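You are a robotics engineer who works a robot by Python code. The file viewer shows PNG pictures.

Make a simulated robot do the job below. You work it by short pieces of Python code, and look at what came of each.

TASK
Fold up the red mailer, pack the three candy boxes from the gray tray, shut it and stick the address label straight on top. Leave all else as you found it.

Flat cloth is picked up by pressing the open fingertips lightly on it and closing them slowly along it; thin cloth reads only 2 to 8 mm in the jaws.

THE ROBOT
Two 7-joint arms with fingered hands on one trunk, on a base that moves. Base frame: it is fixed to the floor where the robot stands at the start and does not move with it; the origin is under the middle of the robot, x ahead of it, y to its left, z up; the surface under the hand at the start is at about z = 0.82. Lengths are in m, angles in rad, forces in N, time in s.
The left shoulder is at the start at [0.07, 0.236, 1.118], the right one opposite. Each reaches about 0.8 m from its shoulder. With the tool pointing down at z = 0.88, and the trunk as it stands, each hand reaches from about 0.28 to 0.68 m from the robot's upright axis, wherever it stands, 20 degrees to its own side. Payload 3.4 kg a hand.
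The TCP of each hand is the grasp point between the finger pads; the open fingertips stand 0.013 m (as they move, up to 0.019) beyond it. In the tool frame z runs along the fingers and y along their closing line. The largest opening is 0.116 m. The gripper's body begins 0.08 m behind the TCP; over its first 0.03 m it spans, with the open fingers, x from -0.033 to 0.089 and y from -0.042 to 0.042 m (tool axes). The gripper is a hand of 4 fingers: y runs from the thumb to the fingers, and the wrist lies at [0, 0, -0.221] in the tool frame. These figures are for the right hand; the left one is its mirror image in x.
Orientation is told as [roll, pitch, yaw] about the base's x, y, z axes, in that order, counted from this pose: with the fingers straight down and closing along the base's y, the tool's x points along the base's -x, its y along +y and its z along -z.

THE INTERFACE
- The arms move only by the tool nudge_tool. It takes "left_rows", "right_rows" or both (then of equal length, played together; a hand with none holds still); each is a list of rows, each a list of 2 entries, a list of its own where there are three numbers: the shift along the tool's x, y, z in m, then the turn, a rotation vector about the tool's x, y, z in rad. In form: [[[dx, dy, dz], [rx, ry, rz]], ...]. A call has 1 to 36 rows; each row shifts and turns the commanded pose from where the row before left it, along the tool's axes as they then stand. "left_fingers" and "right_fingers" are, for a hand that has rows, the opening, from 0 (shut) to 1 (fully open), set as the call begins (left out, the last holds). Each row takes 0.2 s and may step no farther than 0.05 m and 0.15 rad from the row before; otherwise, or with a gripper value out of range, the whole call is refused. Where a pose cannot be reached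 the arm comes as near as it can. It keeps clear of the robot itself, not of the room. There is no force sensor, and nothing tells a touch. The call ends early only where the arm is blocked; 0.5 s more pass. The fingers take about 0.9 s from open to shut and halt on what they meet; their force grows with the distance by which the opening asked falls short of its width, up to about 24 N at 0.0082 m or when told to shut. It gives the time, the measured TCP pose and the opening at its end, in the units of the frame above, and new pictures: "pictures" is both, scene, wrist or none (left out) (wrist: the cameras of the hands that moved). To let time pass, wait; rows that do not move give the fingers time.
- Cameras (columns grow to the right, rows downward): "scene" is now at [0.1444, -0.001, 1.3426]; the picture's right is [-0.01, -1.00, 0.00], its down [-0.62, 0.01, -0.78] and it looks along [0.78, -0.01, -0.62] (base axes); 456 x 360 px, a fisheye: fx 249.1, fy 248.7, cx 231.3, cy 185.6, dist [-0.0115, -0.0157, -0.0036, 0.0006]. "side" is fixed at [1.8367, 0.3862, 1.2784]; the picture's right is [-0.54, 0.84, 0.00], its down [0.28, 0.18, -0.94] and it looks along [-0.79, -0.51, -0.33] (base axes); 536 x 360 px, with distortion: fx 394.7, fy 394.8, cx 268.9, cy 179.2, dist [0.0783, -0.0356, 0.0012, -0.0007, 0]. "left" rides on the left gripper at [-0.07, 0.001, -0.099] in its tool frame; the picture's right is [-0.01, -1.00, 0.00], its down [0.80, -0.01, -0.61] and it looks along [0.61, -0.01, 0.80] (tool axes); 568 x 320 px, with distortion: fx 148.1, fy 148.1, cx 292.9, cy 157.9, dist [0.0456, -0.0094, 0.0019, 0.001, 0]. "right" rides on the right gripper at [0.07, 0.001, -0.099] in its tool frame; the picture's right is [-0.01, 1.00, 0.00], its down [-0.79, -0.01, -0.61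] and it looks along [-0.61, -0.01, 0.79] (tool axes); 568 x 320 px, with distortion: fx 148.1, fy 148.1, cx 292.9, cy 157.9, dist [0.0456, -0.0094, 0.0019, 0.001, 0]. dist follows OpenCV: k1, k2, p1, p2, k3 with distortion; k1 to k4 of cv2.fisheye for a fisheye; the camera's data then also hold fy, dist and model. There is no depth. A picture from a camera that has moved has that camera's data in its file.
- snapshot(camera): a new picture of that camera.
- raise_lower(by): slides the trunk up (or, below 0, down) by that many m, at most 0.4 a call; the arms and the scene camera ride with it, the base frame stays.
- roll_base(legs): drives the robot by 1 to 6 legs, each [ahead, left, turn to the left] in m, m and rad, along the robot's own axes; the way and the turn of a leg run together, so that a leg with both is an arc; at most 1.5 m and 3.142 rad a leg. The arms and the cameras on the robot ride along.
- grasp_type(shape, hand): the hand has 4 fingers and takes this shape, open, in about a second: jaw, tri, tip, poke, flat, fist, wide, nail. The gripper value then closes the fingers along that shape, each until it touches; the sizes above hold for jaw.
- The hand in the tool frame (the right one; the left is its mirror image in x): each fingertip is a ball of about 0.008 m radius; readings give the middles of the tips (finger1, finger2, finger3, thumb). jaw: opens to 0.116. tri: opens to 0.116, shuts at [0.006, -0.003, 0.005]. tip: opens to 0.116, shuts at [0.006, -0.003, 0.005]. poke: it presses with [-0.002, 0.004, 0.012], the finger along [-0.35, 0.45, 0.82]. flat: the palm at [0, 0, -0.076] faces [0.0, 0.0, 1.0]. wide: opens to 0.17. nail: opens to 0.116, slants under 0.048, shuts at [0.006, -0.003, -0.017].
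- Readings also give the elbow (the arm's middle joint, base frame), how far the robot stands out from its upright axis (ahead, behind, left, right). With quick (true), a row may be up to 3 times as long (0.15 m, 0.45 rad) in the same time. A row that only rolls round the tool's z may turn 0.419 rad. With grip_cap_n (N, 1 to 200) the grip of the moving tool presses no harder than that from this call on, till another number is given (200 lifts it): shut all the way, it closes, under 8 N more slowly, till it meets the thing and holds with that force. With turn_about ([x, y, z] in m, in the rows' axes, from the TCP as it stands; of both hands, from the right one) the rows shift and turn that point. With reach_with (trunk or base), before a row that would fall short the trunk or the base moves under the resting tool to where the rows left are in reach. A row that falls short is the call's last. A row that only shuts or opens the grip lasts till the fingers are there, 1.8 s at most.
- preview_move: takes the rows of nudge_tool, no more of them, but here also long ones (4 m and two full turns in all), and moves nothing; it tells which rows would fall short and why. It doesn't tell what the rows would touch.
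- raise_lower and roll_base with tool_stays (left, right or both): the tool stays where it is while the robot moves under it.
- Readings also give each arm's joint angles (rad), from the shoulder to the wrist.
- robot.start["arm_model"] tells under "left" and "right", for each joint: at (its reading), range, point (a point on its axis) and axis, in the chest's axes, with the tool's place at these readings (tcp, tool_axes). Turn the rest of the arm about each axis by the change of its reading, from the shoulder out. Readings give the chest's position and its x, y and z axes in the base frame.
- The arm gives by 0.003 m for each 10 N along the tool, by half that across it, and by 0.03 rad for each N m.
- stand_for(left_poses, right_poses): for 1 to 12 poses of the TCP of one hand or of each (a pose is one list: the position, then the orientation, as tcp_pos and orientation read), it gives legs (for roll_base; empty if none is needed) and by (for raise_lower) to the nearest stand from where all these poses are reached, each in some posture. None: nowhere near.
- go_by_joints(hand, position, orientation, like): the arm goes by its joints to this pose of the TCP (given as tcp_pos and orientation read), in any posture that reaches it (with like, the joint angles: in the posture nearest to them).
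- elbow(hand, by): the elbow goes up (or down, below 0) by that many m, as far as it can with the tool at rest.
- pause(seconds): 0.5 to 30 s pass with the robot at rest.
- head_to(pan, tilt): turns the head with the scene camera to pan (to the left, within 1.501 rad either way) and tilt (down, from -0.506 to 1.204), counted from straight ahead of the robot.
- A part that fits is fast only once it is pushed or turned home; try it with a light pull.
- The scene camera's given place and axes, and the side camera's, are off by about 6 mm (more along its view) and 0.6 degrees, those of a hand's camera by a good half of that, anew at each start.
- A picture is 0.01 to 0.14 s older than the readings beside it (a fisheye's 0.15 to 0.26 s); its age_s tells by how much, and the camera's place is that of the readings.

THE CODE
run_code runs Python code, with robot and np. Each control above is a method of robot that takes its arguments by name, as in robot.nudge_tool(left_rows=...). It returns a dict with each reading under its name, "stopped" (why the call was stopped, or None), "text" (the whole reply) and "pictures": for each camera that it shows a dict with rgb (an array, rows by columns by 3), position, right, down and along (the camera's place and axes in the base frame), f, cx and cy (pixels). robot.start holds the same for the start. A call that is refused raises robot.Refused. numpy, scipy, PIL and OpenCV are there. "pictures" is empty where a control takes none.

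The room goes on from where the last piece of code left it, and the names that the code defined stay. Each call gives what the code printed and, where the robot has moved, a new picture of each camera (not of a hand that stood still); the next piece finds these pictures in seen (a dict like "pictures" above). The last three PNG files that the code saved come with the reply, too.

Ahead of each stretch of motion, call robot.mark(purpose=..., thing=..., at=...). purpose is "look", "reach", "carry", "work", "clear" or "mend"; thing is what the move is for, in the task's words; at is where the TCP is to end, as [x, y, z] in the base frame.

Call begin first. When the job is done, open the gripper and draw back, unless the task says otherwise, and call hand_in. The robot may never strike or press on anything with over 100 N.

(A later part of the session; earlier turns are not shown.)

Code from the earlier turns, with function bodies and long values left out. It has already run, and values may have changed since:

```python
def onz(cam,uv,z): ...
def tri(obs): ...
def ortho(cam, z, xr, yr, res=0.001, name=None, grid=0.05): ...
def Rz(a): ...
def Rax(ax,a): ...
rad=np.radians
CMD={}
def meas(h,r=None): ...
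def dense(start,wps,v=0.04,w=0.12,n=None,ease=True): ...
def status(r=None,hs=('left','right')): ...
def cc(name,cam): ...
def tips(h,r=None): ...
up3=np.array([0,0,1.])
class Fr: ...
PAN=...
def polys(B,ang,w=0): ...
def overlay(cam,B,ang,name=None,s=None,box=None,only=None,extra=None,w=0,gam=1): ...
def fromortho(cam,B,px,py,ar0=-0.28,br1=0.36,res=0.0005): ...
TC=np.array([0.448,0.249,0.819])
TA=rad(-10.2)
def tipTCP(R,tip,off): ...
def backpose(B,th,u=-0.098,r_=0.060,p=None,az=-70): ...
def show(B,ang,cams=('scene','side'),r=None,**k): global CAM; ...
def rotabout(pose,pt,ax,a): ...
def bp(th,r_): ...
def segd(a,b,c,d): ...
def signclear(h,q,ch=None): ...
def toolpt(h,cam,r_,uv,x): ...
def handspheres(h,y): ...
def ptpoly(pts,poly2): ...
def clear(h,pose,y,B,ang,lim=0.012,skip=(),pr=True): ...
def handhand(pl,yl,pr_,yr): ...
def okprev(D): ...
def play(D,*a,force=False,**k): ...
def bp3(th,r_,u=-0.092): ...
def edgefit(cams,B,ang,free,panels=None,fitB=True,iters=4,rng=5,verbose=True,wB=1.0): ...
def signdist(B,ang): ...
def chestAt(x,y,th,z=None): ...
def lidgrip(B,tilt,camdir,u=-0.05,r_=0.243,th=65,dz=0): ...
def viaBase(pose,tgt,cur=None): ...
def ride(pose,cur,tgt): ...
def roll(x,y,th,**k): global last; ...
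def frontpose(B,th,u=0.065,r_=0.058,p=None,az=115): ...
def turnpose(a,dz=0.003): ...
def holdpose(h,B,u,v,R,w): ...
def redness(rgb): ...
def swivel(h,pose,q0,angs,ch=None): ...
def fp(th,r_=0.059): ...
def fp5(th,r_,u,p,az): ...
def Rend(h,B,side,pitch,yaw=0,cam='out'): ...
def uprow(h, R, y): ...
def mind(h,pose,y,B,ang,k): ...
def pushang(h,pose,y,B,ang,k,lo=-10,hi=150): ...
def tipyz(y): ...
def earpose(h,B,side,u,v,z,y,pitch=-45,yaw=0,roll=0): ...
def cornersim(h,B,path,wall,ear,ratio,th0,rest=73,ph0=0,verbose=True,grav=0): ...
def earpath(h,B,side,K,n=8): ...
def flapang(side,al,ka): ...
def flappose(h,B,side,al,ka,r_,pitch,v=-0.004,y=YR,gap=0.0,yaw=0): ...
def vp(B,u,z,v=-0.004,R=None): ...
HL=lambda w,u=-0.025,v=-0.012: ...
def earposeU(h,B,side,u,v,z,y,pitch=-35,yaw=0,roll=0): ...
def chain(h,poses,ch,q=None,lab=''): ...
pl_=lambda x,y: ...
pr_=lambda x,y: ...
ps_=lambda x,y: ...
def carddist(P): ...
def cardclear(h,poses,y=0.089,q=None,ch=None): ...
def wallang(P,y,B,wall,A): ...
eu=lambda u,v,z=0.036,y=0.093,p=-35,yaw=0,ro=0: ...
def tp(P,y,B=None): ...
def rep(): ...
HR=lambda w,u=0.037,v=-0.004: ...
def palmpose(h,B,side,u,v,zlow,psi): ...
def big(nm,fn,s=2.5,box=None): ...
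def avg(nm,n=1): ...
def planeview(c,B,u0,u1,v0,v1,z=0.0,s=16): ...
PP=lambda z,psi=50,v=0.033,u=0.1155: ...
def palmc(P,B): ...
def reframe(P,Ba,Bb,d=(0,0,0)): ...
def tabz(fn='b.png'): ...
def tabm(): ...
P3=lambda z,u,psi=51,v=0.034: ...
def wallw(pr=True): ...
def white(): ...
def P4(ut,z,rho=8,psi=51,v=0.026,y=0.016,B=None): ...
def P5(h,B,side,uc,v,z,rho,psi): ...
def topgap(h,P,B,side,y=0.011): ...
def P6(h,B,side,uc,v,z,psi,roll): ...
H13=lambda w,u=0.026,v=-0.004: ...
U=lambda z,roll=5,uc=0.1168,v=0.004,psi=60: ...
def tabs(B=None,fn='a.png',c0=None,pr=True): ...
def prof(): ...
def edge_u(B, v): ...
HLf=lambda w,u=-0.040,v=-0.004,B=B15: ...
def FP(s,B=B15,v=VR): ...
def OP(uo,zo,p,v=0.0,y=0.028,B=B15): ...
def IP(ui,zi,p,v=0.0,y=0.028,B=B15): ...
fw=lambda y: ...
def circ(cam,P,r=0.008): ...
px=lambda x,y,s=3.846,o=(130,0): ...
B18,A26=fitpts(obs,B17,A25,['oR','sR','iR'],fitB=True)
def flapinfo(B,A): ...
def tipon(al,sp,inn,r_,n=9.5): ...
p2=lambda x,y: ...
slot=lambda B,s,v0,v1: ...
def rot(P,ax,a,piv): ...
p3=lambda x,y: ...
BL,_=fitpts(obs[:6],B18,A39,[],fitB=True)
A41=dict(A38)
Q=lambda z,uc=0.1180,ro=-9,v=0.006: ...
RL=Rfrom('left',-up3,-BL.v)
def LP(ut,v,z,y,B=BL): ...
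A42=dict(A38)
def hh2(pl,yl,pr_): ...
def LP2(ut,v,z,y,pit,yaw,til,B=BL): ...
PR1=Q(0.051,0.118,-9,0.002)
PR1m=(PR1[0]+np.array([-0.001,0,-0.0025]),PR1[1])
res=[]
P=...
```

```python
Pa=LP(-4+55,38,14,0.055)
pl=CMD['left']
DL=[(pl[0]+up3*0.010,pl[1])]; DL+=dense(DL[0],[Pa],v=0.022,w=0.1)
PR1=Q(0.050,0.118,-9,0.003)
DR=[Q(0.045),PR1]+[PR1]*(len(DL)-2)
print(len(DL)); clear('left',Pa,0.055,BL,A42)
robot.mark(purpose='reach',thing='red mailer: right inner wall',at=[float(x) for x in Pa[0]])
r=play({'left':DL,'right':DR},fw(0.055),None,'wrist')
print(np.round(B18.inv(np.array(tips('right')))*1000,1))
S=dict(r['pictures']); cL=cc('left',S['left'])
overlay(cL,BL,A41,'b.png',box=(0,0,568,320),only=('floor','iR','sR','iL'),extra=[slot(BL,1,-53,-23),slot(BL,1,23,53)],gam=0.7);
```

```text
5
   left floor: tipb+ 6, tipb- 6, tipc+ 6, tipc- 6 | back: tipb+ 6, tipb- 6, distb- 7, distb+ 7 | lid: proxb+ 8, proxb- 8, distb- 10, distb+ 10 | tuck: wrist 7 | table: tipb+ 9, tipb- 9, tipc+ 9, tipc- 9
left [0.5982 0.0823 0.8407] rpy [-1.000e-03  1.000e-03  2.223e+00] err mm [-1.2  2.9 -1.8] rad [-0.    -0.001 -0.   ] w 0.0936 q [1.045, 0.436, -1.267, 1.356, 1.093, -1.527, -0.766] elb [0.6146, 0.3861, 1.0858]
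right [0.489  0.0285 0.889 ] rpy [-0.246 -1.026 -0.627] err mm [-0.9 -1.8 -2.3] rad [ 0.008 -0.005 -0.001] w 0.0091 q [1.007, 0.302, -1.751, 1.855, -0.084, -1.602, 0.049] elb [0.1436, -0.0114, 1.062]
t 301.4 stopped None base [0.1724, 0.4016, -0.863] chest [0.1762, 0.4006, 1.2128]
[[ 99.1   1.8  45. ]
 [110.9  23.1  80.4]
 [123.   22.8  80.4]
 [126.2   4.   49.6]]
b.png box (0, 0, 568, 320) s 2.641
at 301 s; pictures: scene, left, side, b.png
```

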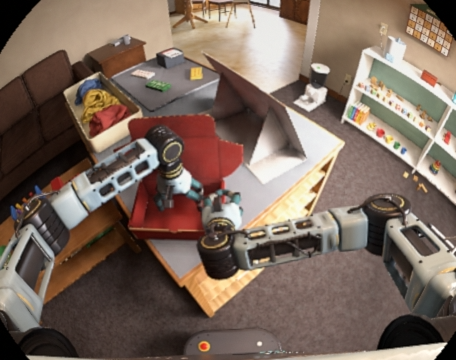

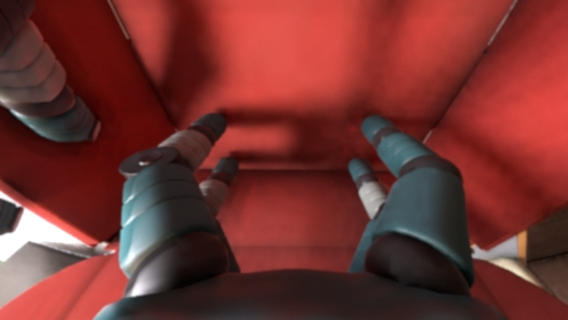

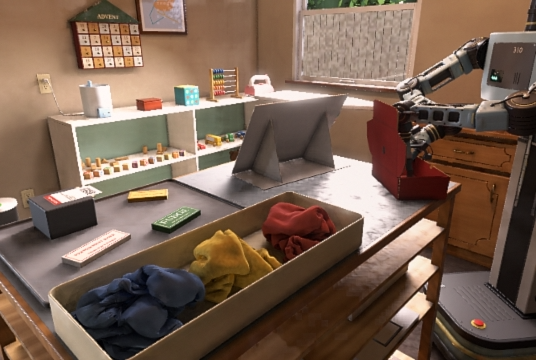

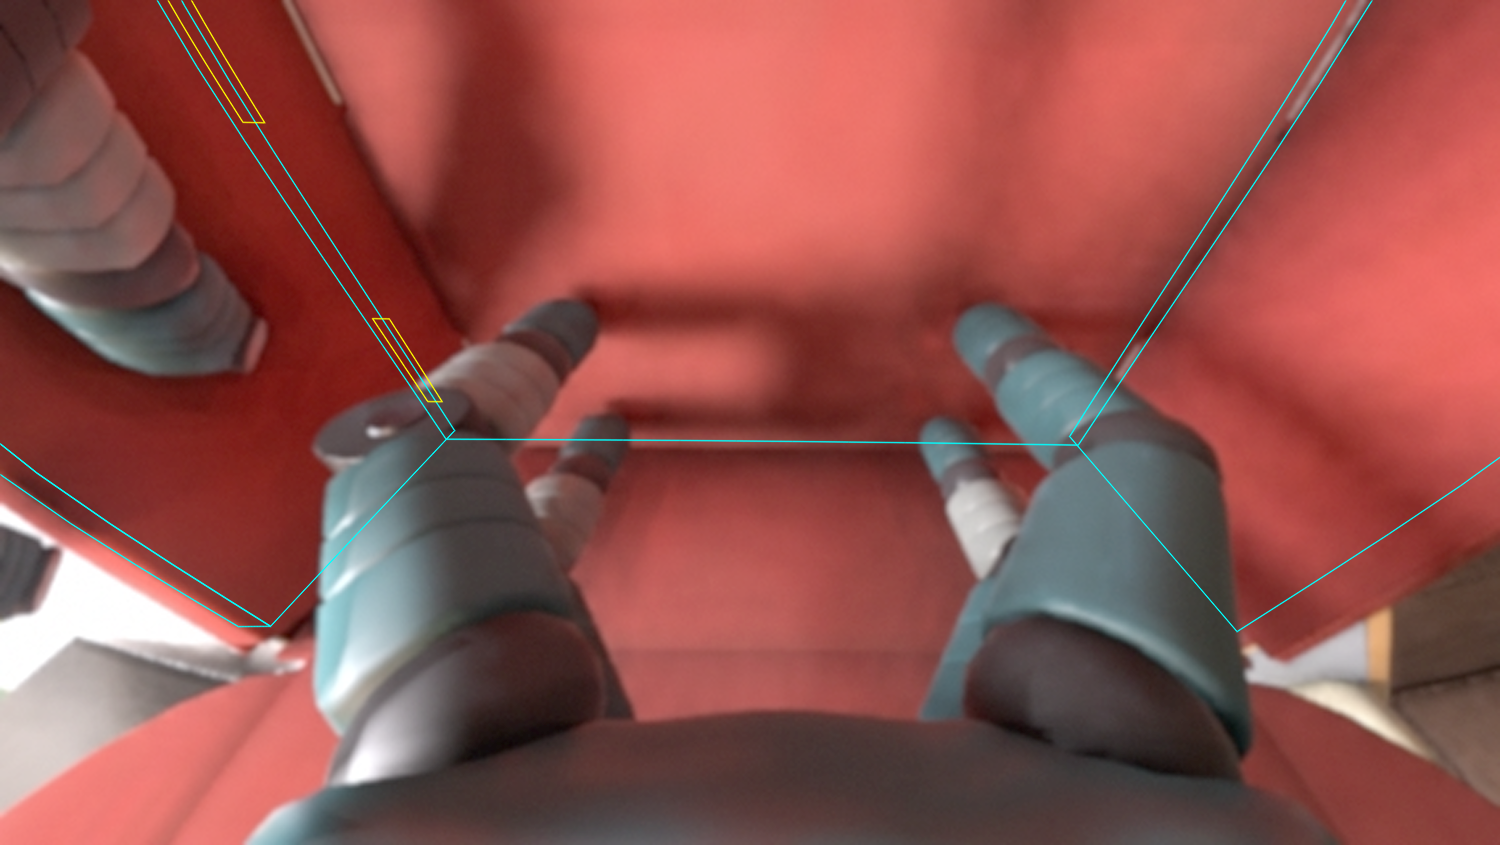

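```python
y_=0.093
DL=[LP(87,40,22,y_),LP(87,40.5,16,y_),LP(88,40.5,12.5,y_),LP(94,40.5,13,y_),LP(100,40.5,14,y_),LP(104,40.5,14,y_)]
robot.mark(purpose='work',thing='red mailer: right tabs',at=[float(x) for x in DL[-1][0]])
r=play({'left':DL},1.0,None,'wrist')
status()
print(np.round(BL.inv(np.array(tips('left')))*1000,1)); print(np.round(B18.inv(np.array(tips('right')))*1000,1))
S=dict(r['pictures']); cL=cc('left',S['left'])
overlay(cL,BL,A41,'b.png',box=(0,0,568,320),only=('floor','iR','sR','iL'),extra=[slot(BL,1,-53,-23),slot(BL,1,23,53)],gam=0.7);
```

```text
left [0.5894 0.0719 0.8229] rpy [2.000e-03 4.000e-03 2.221e+00] err mm [ 0.4  3.6 -2.4] rad [-0.004 -0.001 -0.002] w 0.1689 q [1.026, 0.384, -1.278, 1.288, 1.068, -1.491, -0.775] elb [0.6058, 0.3792, 1.0781]
t 303.1 stopped None base [0.1723, 0.4016, -0.863] chest [0.1759, 0.4004, 1.2121]
left [0.5894 0.0719 0.8229] rpy [2.000e-03 4.000e-03 2.221e+00] err mm [ 0.4  3.6 -2.4] rad [-0.004 -0.001 -0.002] w 0.1689 q [1.026, 0.384, -1.278, 1.288, 1.068, -1.491, -0.775] elb [0.6058, 0.3792, 1.0781]
right [0.4863 0.03   0.8876] rpy [-0.257 -1.022 -0.617] err mm [-3.6 -0.3 -3.7] rad [ 0.006  0.001 -0.   ] w 0.0058 q [1.007, 0.304, -1.752, 1.855, -0.082, -1.606, 0.045] elb [0.1405, -0.0112, 1.0607]
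t 303.1 stopped None base [0.1723, 0.4016, -0.863] chest [0.1759, 0.4004, 1.2121]
[[100.6  18.6  10.6]
 [101.1  55.9  11.5]
 [-86.3  56.9  13.3]
 [-84.8  19.7  12.6]]
[[105.3  -0.4  45.1]
 [112.8  20.4  77.9]
 [123.   21.5  79.7]
 [125.3   0.6  49. ]]
b.png box (0, 0, 568, 320) s 2.641
at 303 s; pictures: scene, right, left, side, b.png
```

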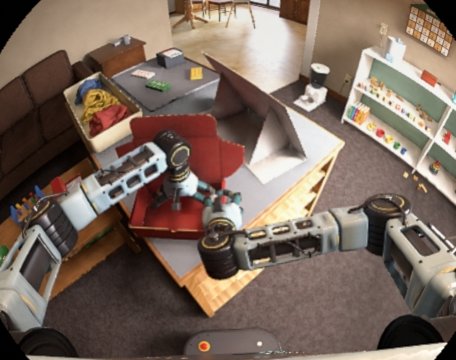

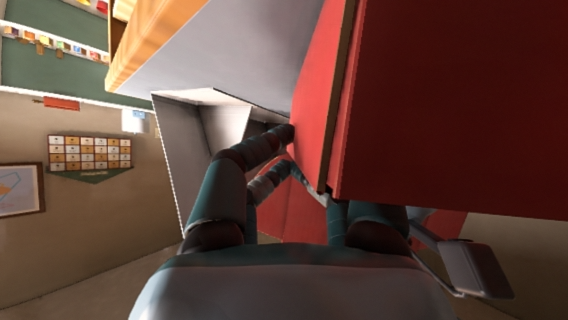

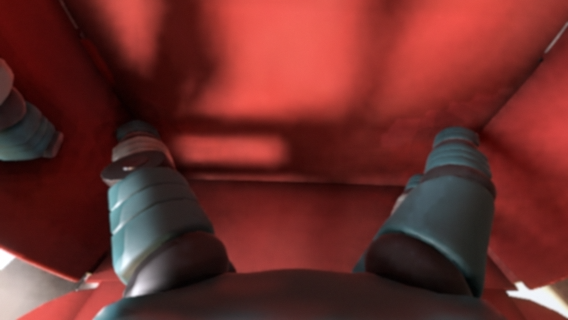

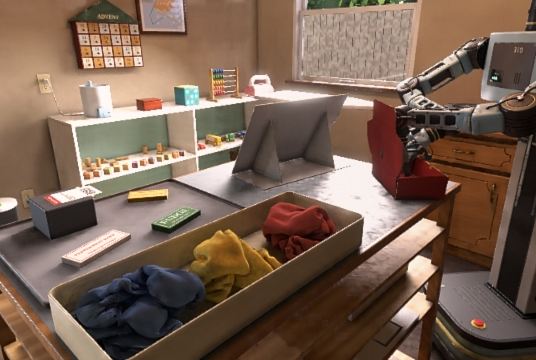

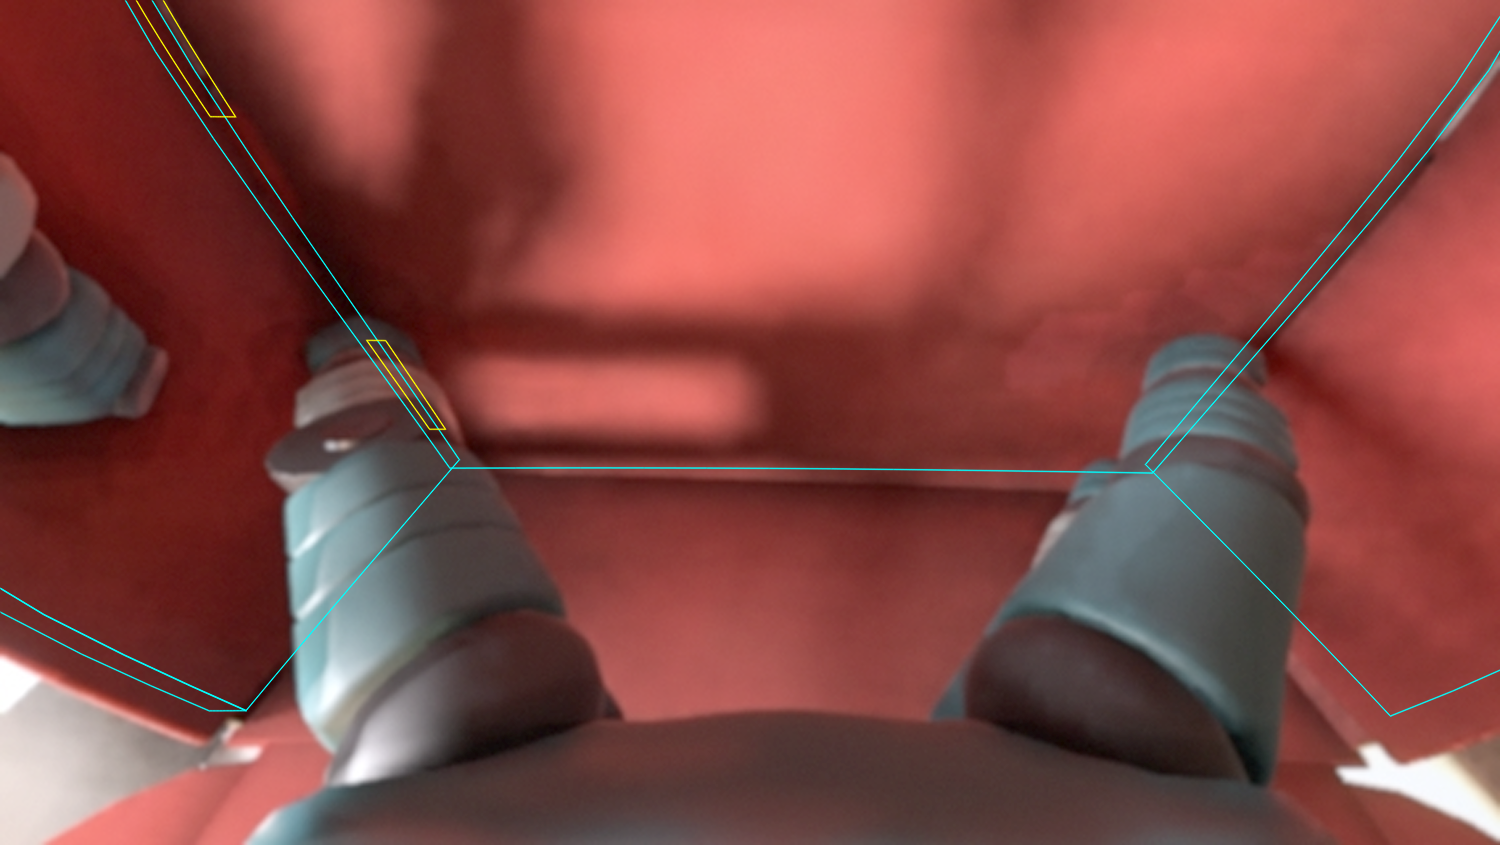

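```python
DL=[LP(104,40.5,13,y_),LP(104,40.5,12,y_)]+[LP(103.5,40.5,11,y_)]*3
DR=[Q(z,0.118,-9,0.005) for z in (0.046,0.042,0.039,0.037,0.037)]
r=play({'left':DL,'right':DR},None,None,'wrist')
print(np.round(BL.inv(np.array(tips('left')))*1000,1)); print(np.round(B18.inv(np.array(tips('right')))*1000,1)); print(r['right_fingertips'])
S=dict(r['pictures']); cL=cc('left',S['left'])
overlay(cL,BL,A41,'b.png',box=(0,0,568,320),only=('floor','iR','sR','iL'),extra=[slot(BL,1,-53,-23),slot(BL,1,23,53)],gam=0.7);
big('right','a.png',4,(220,60,420,260))
```

```text
left [0.5911 0.0733 0.8198] rpy [1.000e-03 2.000e-03 2.227e+00] err mm [ 1.8  4.7 -2.5] rad [-0.002 -0.     0.004] w 0.168 q [1.023, 0.379, -1.279, 1.267, 1.065, -1.482, -0.78] elb [0.6046, 0.374, 1.0745]
right [0.4891 0.0286 0.884 ] rpy [-0.26  -1.035 -0.618] err mm [-2.  -0.1  5.7] rad [-0.003 -0.009 -0.004] w 0.0069 q [0.997, 0.297, -1.759, 1.827, -0.105, -1.587, 0.058] elb [0.144, -0.0074, 1.0588]
t 304.8 stopped None base [0.1723, 0.4016, -0.863] chest [0.1723, 0.403, 1.2123]
[[100.6  18.8   9.7]
 [ 96.6  57.6   7.6]
 [-88.6  56.3  10.2]
 [-86.9  19.1   9.7]]
[[105.8   1.5  42.2]
 [111.8  22.5  75.1]
 [121.7  24.1  76.3]
 [125.7   4.8  44.5]]
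[[0.0185, 0.0138, 0.0011], [-0.0191, 0.002, 0.0031], [-0.0194, -0.008, 0.0039], [0.018, -0.0064, 0.0028]]
b.png box (0, 0, 568, 320) s 2.641
at 305 s; pictures: scene, right, left, side, b.png, a.png
```

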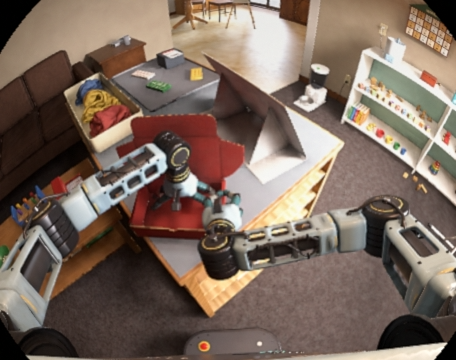

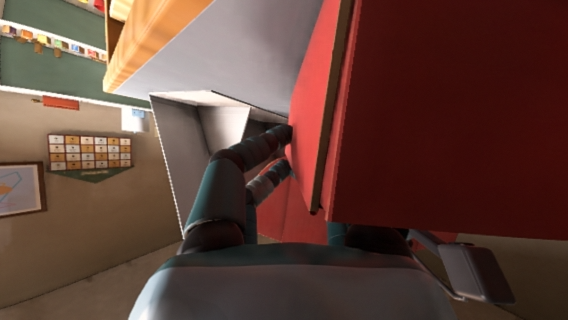

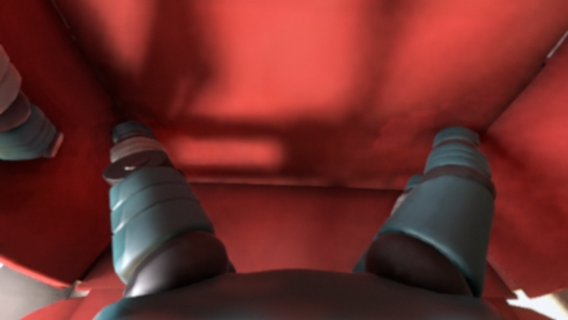

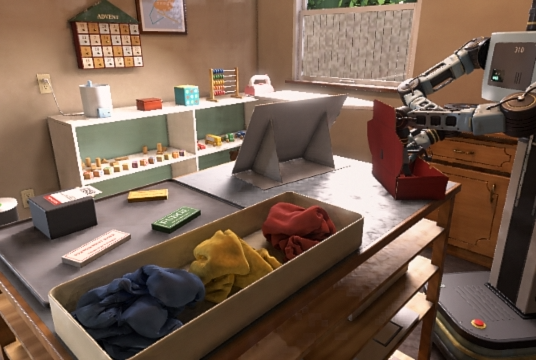

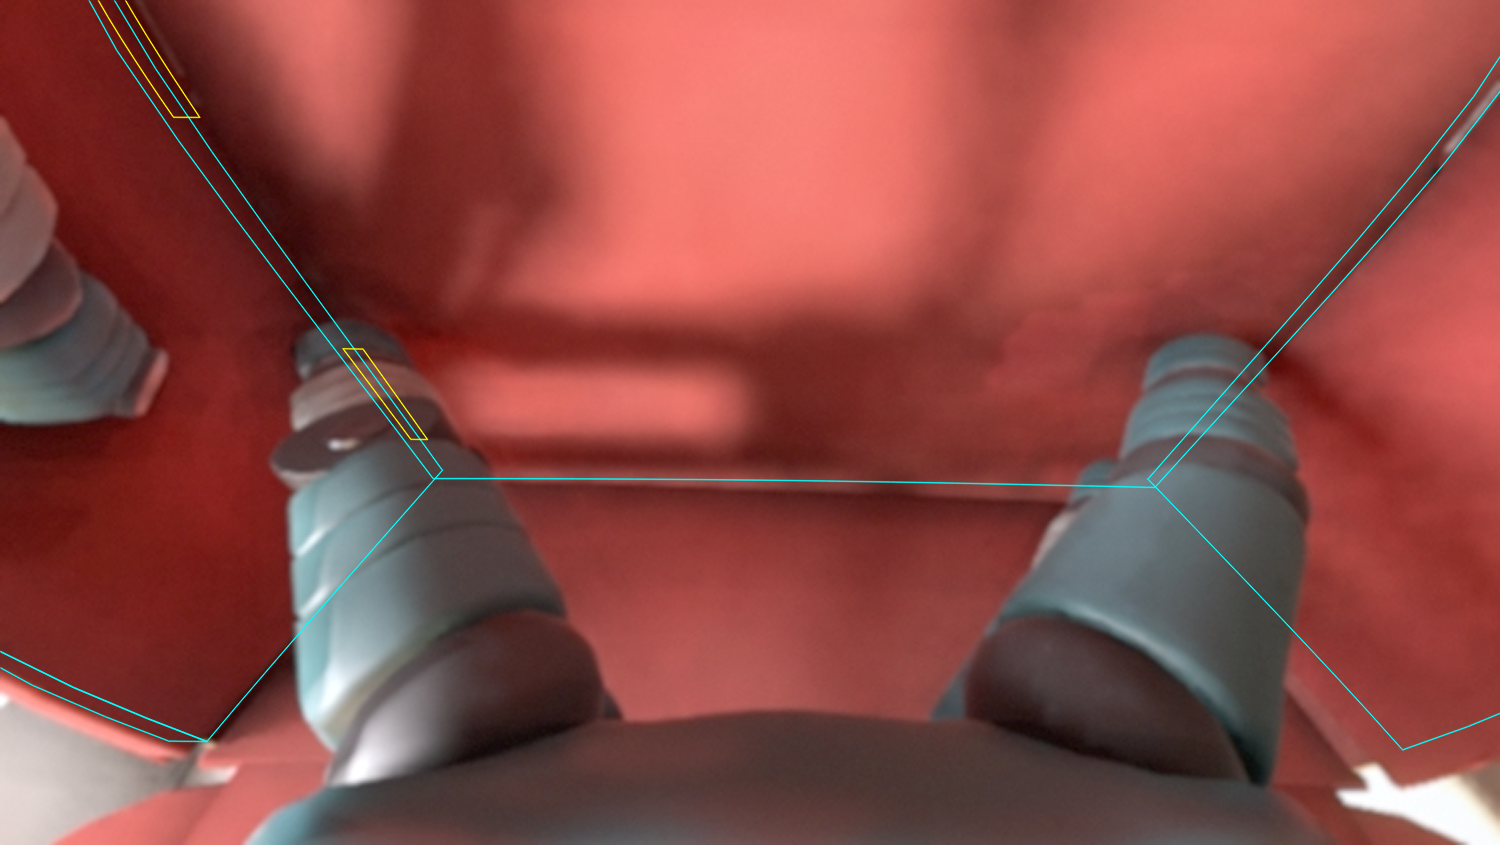

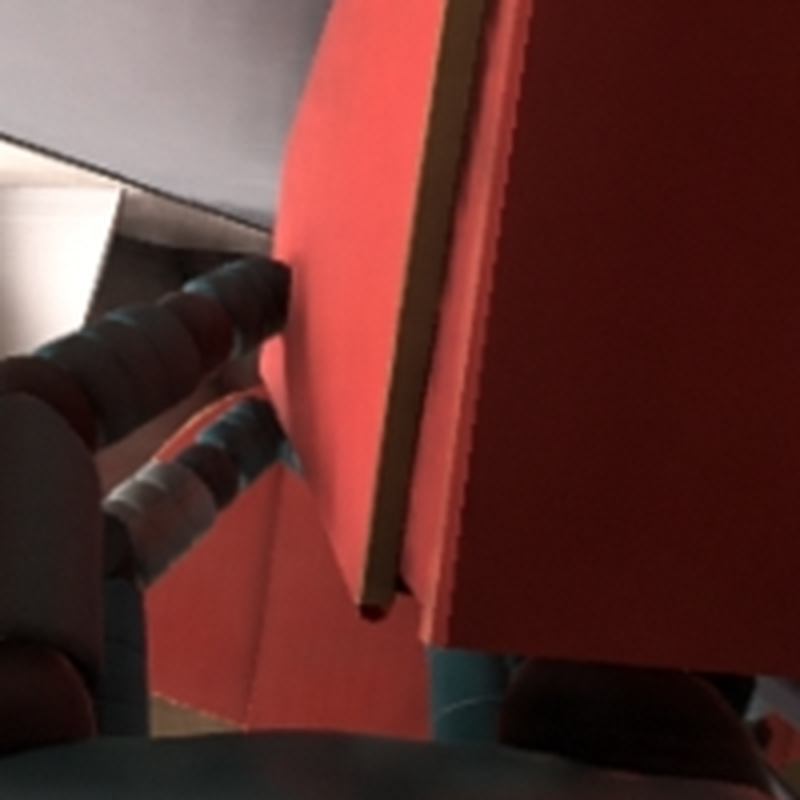

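```python
DL=[LP(98,39,13,y_),LP(92,38,16,y_),LP(90,38,18,y_),LP(90,38,18,y_)]
DR=[Q(0.044,0.118,-9,0.005),Q(0.052,0.117,-6,0.004),Q(0.055,0.117,-3,0.004),Q(0.055,0.117,-3,0.004)]
robot.mark(purpose='clear',thing='red mailer: right tabs',at=[float(x) for x in DR[-1][0]])
r=play({'left':DL,'right':DR},None,fw(0.026),'wrist',grip_cap_n=200)
print(np.round(BL.inv(np.array(tips('left')))*1000,1)); print(np.round(B18.inv(np.array(tips('right')))*1000,1))
S=dict(r['pictures']); cL=cc('left',S['left'])
overlay(cL,BL,A41,'b.png',box=(0,0,568,320),only=('floor','iR','sR','iL'),extra=[slot(BL,1,-53,-23),slot(BL,1,23,53)],gam=0.7);
big('right','a.png',4,(220,60,420,260))
```

```text
left [0.5971 0.0804 0.828 ] rpy [0.    0.003 2.221] err mm [-1.5  1.6 -1.3] rad [-0.002 -0.002 -0.002] w 0.1681 q [1.023, 0.424, -1.271, 1.33, 1.073, -1.501, -0.777] elb [0.6141, 0.3871, 1.0778]
right [0.4879 0.0299 0.895 ] rpy [-0.084 -1.039 -0.818] err mm [-1.9  1.1 -1.4] rad [0.006 0.002 0.   ] w 0.0374 q [0.981, 0.311, -1.71, 1.871, -0.099, -1.613, 0.11] elb [0.1379, -0.0104, 1.0563]
t 306.9 stopped None base [0.1723, 0.4016, -0.863] chest [0.1754, 0.3989, 1.2131]
[[ 90.1  17.   17.5]
 [ 90.4  54.6  18.2]
 [-97.6  54.9  18.6]
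 [-96.1  17.7  17.9]]
[[ 92.1   2.2  52.9]
 [ 90.2  20.8  85.2]
 [141.9  23.1  87.6]
 [143.4   3.1  54. ]]
b.png box (0, 0, 568, 320) s 2.641
at 307 s; pictures: scene, right, left, side, b.png, a.png
```

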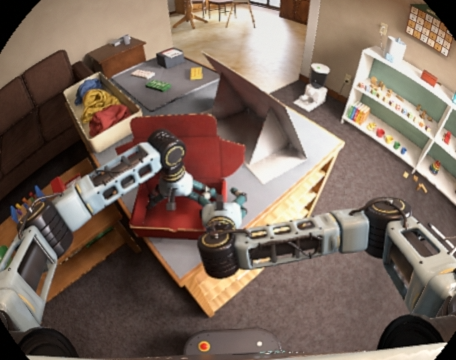

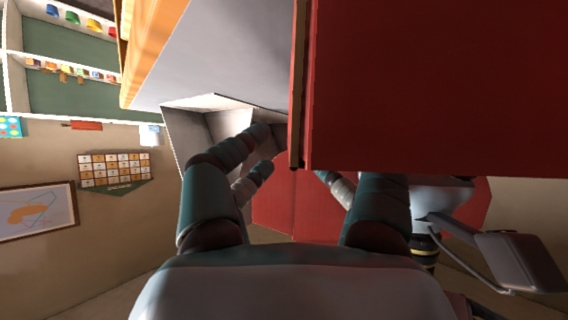

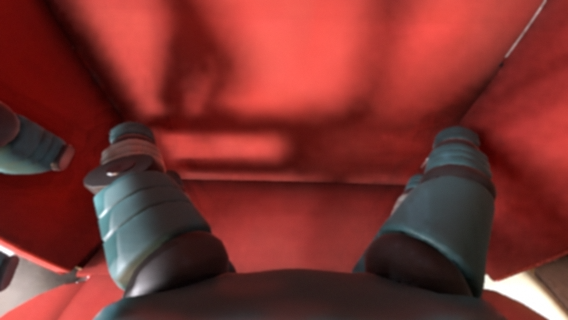

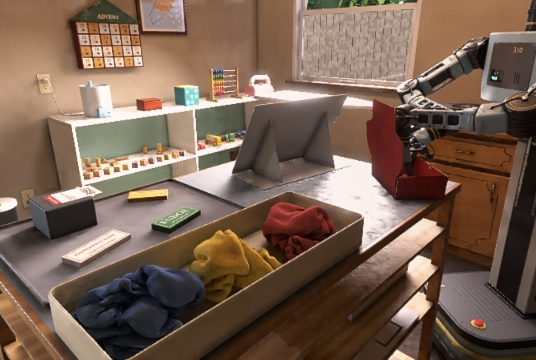

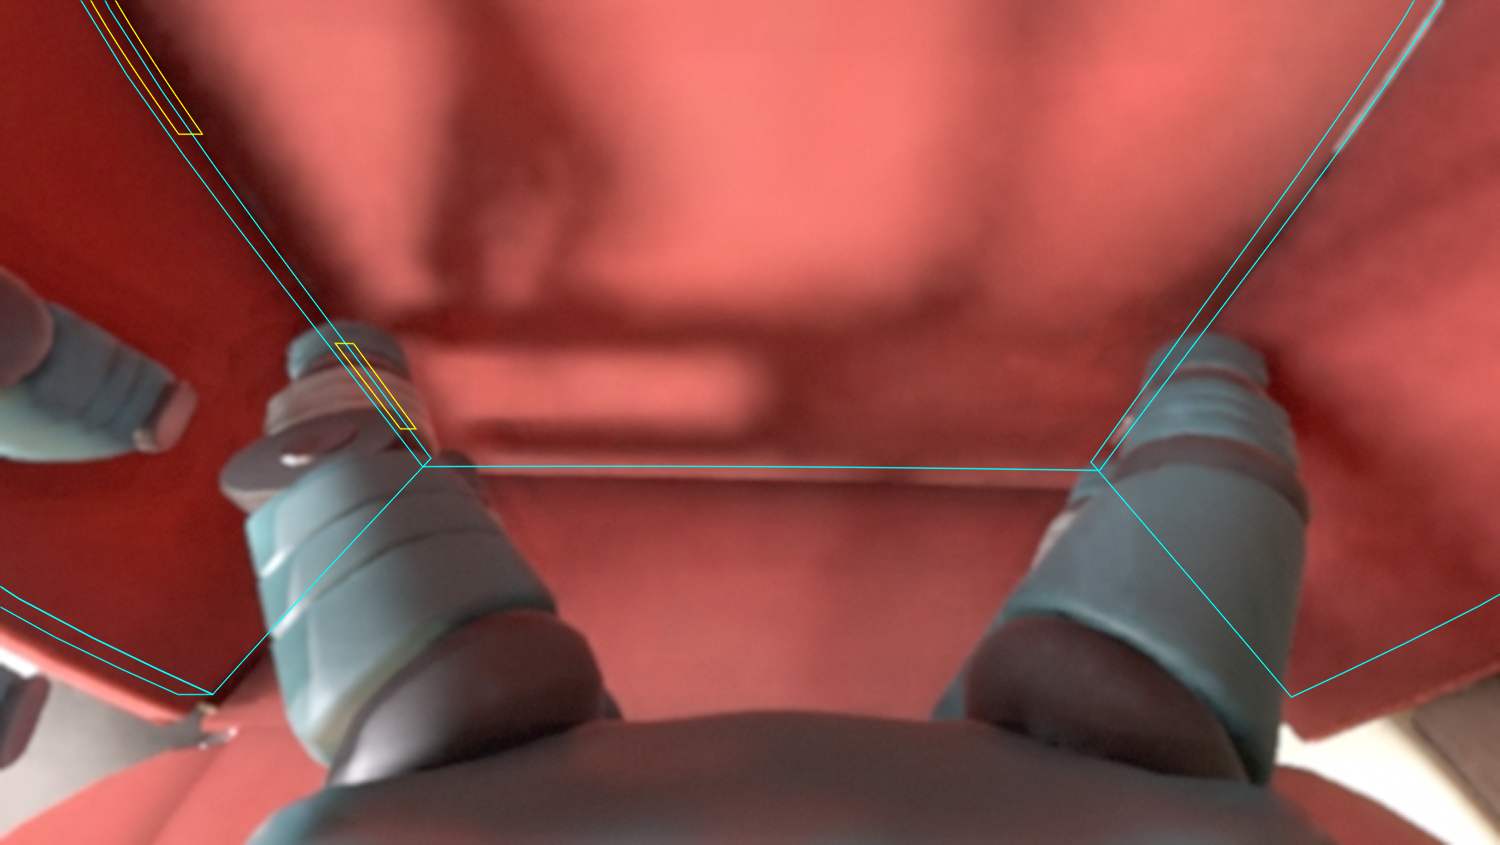

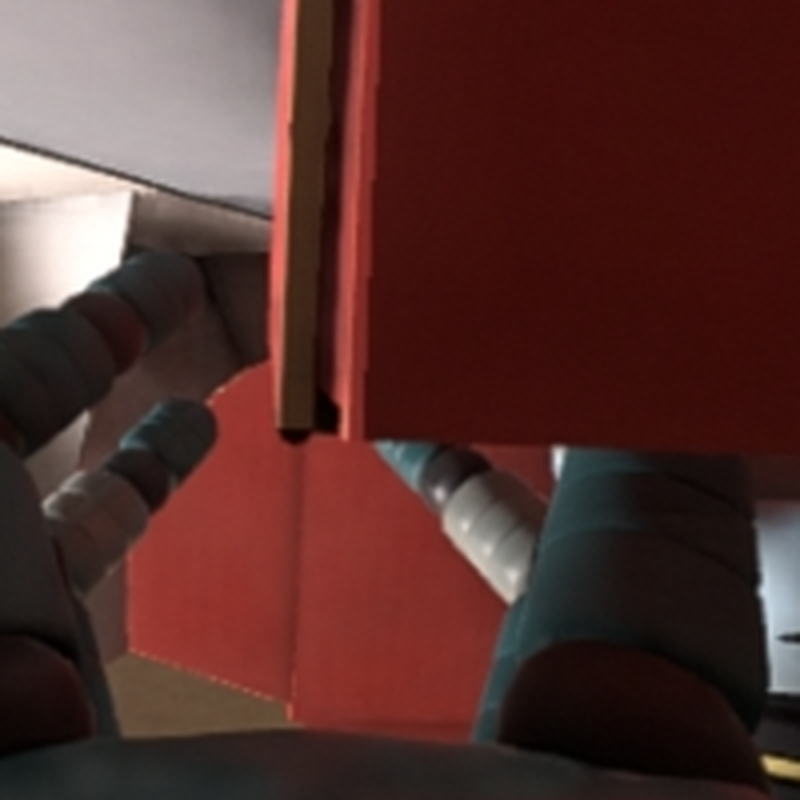

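```python
for c in ('scene','side'): S[c]=robot.snapshot(camera=c)['pictures'][c]
cS=cc('scene',S['scene']); cD=cc('side',S['side'])
big('side','a.png',5,(0,140,300,340)); big('scene','b.png',8,(80,30,250,140))
print({k:np.round(np.array(PAN[k][3]),1).tolist() for k in ('lid','tuck','dR','front','back')})
```

```text
{'lid': [[-107.4, 139.6], [107.4, 139.6], [107.4, 279.8], [-107.4, 279.8]], 'tuck': [[-104.0, 279.8], [104.0, 279.8], [104.0, 323.0], [98.0, 337.0], [84.0, 343.0], [-84.0, 343.0], [-98.0, 337.0], [-104.0, 323.0]], 'dR': [[107.4, 143.0], [118.0, 145.0], [132.0, 154.0], [150.0, 175.0], [167.5, 203.0], [167.5, 253.0], [107.4, 273.0]], 'front': [[-115.6, -71.4], [115.6, -71.4], [115.6, -140.0], [12.0, -140.0], [0.0, -129.0], [-12.0, -140.0], [-115.6, -140.0]], 'back': [[-115.6, 71.4], [115.6, 71.4], [115.6, 139.6], [-115.6, 139.6]]}
at 307 s; pictures: a.png, b.png
```

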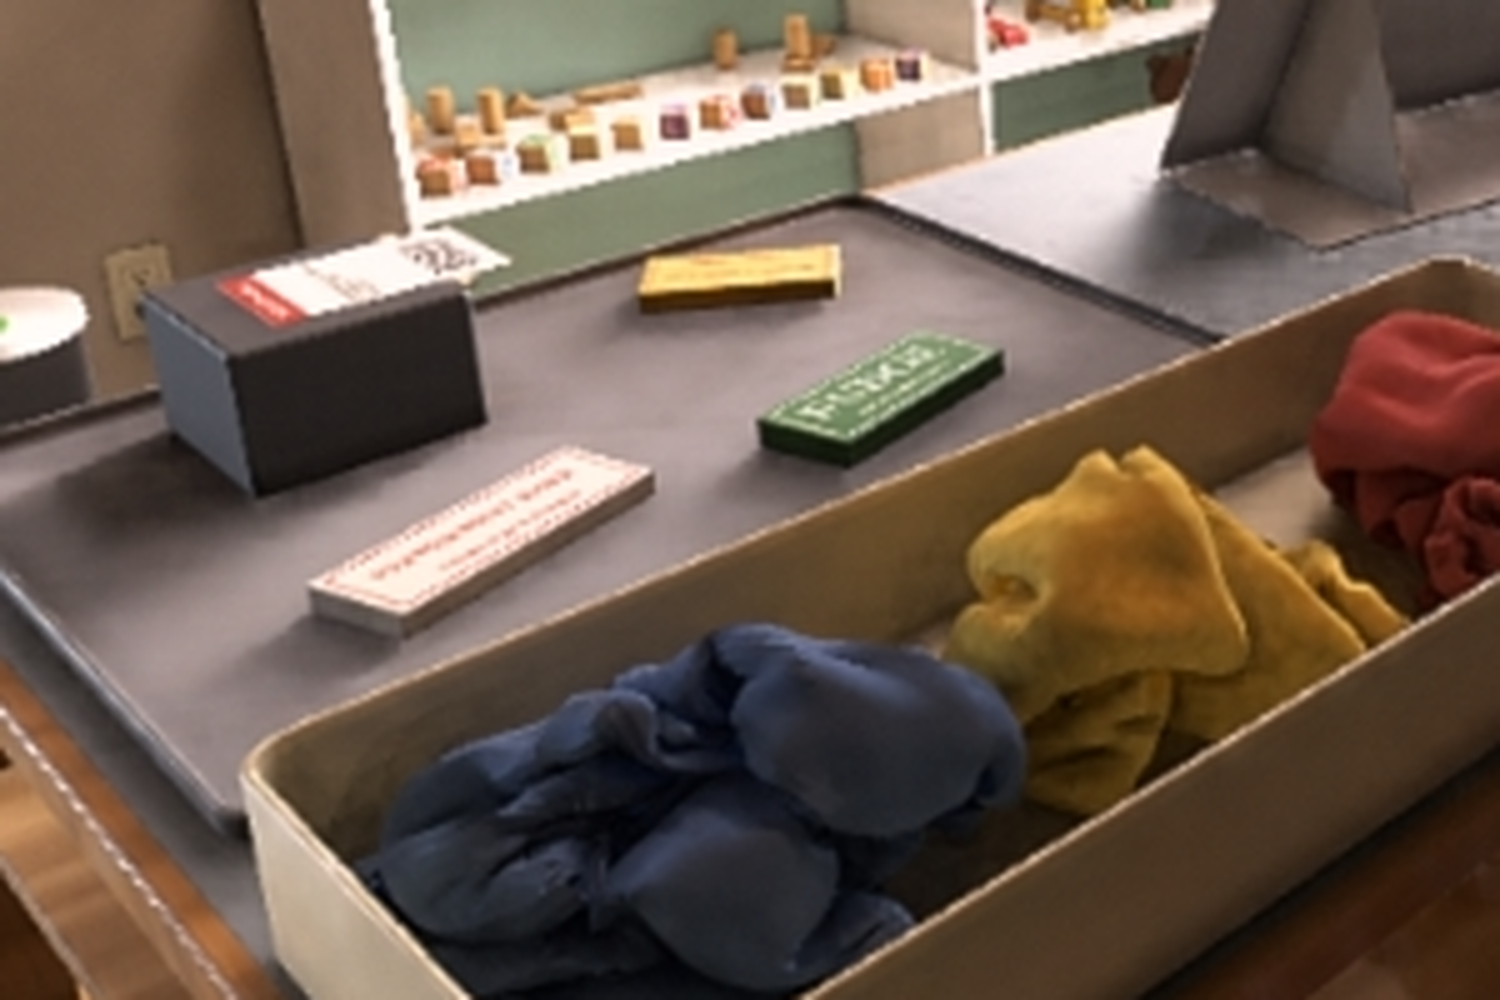

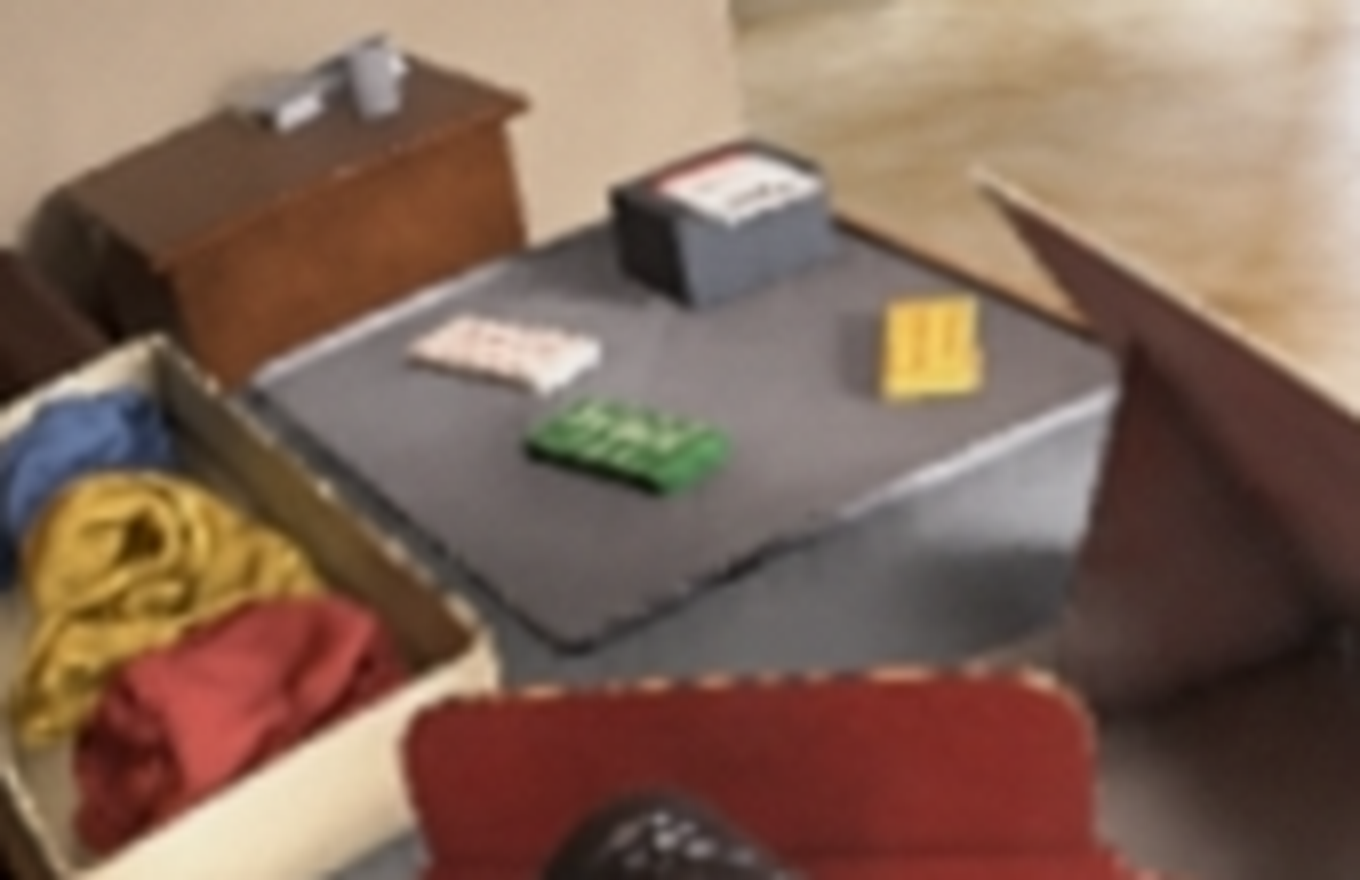

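```python
pd=lambda x,y:(x/5-0.4,y/5+140-0.4); ps=lambda x,y:(x/8+80-0.44,y/8+30-0.44)
def TS(P): 
    t=(np.asarray(P)-TC)@Rz(TA); return np.round([t[...,0],-t[...,1],np.asarray(P)[...,2]],3).T
pairs={'green a':((757,420),(578,400)),'green b':((848,441),(528,440)),'green c':((1004,350),(663,472)),'green d':((920,331),(728,432)),
 'white a':((308,585),(462,316)),'white b':((403,616),(410,348)),'white c':((655,471),(540,372)),'white d':((568,446),(598,338)),
 'yel a':((645,262),(975,297)),'yel b':((638,296),(885,300)),'yel c':((838,276),(886,381)),'yel d':((838,245),(980,374)),
 'blk a':((143,300),(750,138)),'blk b':((234,357),(610,190)),'blk c':((468,287),(680,232)),'blk b0':((254,497),(622,266)),'blk c0':((487,422),(697,307)),
 'tray nr':((850,195),(1122,380)),'tray fl':((232,822),(243,388)),
 'lab a':((217,284),(740,152)),'lab b':((277,325),(652,187)),'lab c':((512,262),(730,222)),'lab d':((440,226),(825,181))}
TP={}
for k,(a,b) in pairs.items():
    p,e=tri([(cD,pd(*a)),(cS,ps(*b))]); TP[k]=p; print(k,p.round(3),TS(p),np.round(e,1).tolist())
print('tray nl',TS(onz(cS,ps(572,650),0.825)),'card foot',TS(onz(cD,pd(1160,175),0.823)),TS(onz(cD,pd(1315,248),0.823)))
print('basket near corner',TS(tri([(cD,pd(1435,262)),(cS,ps(490,640))])[0]))
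```

```text
green a [ 1.239 -0.34   0.841] [0.883 0.44  0.841] [[0.3, 0.4], [0.1, -0.2]]
green b [ 1.228 -0.291  0.839] [0.863 0.393 0.839] [[-0.0, -0.0], [-0.0, 0.0]]
green c [ 1.107 -0.3    0.842] [0.746 0.423 0.842] [[-0.5, -0.7], [-0.1, 0.5]]
green d [ 1.112 -0.356  0.841] [0.76  0.477 0.841] [[-0.2, -0.3], [-0.0, 0.2]]
white a [ 1.44  -0.387  0.838] [1.089 0.451 0.838] [[-0.2, -0.2], [-0.0, 0.1]]
white b [ 1.433 -0.335  0.837] [1.072 0.401 0.837] [[-0.6, -1.0], [-0.1, 0.4]]
white c [ 1.295 -0.35   0.84 ] [0.94 0.44 0.84] [[-0.7, -1.1], [-0.1, 0.6]]
white d [ 1.301 -0.405  0.839] [0.955 0.492 0.839] [[-0.3, -0.5], [-0.1, 0.3]]
yel a [ 1.115 -0.576  0.838] [0.803 0.694 0.838] [[-0.1, -0.2], [-0.0, 0.2]]
yel b [ 1.156 -0.533  0.841] [0.836 0.644 0.841] [[-0.5, -0.9], [-0.1, 0.6]]
yel c [ 1.076 -0.454  0.84 ] [0.743 0.581 0.84 ] [[0.0, 0.0], [0.0, -0.0]]
yel d [ 1.036 -0.496  0.838] [0.711 0.629 0.838] [[0.1, 0.2], [0.0, -0.1]]
blk a [ 1.373 -0.617  0.896] [1.064 0.689 0.896] [[-0.4, -0.8], [-0.0, 0.3]]
blk b [ 1.394 -0.502  0.898] [1.064 0.571 0.898] [[-0.0, -0.0], [-0.0, 0.0]]
blk c [ 1.288 -0.48   0.897] [0.956 0.568 0.897] [[0.9, 1.6], [0.1, -0.8]]
blk b0 [ 1.398 -0.502  0.831] [1.068 0.571 0.831] [[-0.7, -1.1], [-0.1, 0.5]]
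blk c0 [ 1.291 -0.483  0.829] [0.959 0.571 0.829] [[-0.4, -0.7], [-0.1, 0.3]]
tray nr [ 0.969 -0.551  0.835] [0.654 0.695 0.835] [[1.0, 1.6], [0.3, -1.2]]
tray fl [ 1.544 -0.257  0.832] [1.168 0.304 0.832] [[1.8, 2.4], [0.2, -0.9]]
lab a [ 1.351 -0.589  0.901] [1.037 0.665 0.901] [[0.0, 0.0], [0.0, -0.0]]
lab b [ 1.364 -0.517  0.899] [1.037 0.592 0.899] [[0.1, 0.2], [0.0, -0.1]]
lab c [ 1.255 -0.495  0.9  ] [0.926 0.589 0.9  ] [[0.1, 0.1], [0.0, -0.1]]
lab d [ 1.243 -0.571  0.902] [0.928 0.666 0.902] [[-0.1, -0.2], [-0.0, 0.1]]
tray nl [[0.65  0.308 0.825]] card foot [[0.457 0.615 0.823]] [[0.488 0.434 0.823]]
basket near corner [0.593 0.247 0.893]
at 307 s; pictures: none, as the robot has not moved
```

```python
big('side','a.png',4,(330,60,536,360)); big('scene','b.png',4,(256,20,456,360))
ortho(cS,0.0,(-0.9,1.9),(-2.2,0.4),res=0.003,name='c.png',grid=0.2);
```

```text
at 307 s; pictures: a.png, b.png, c.png
```

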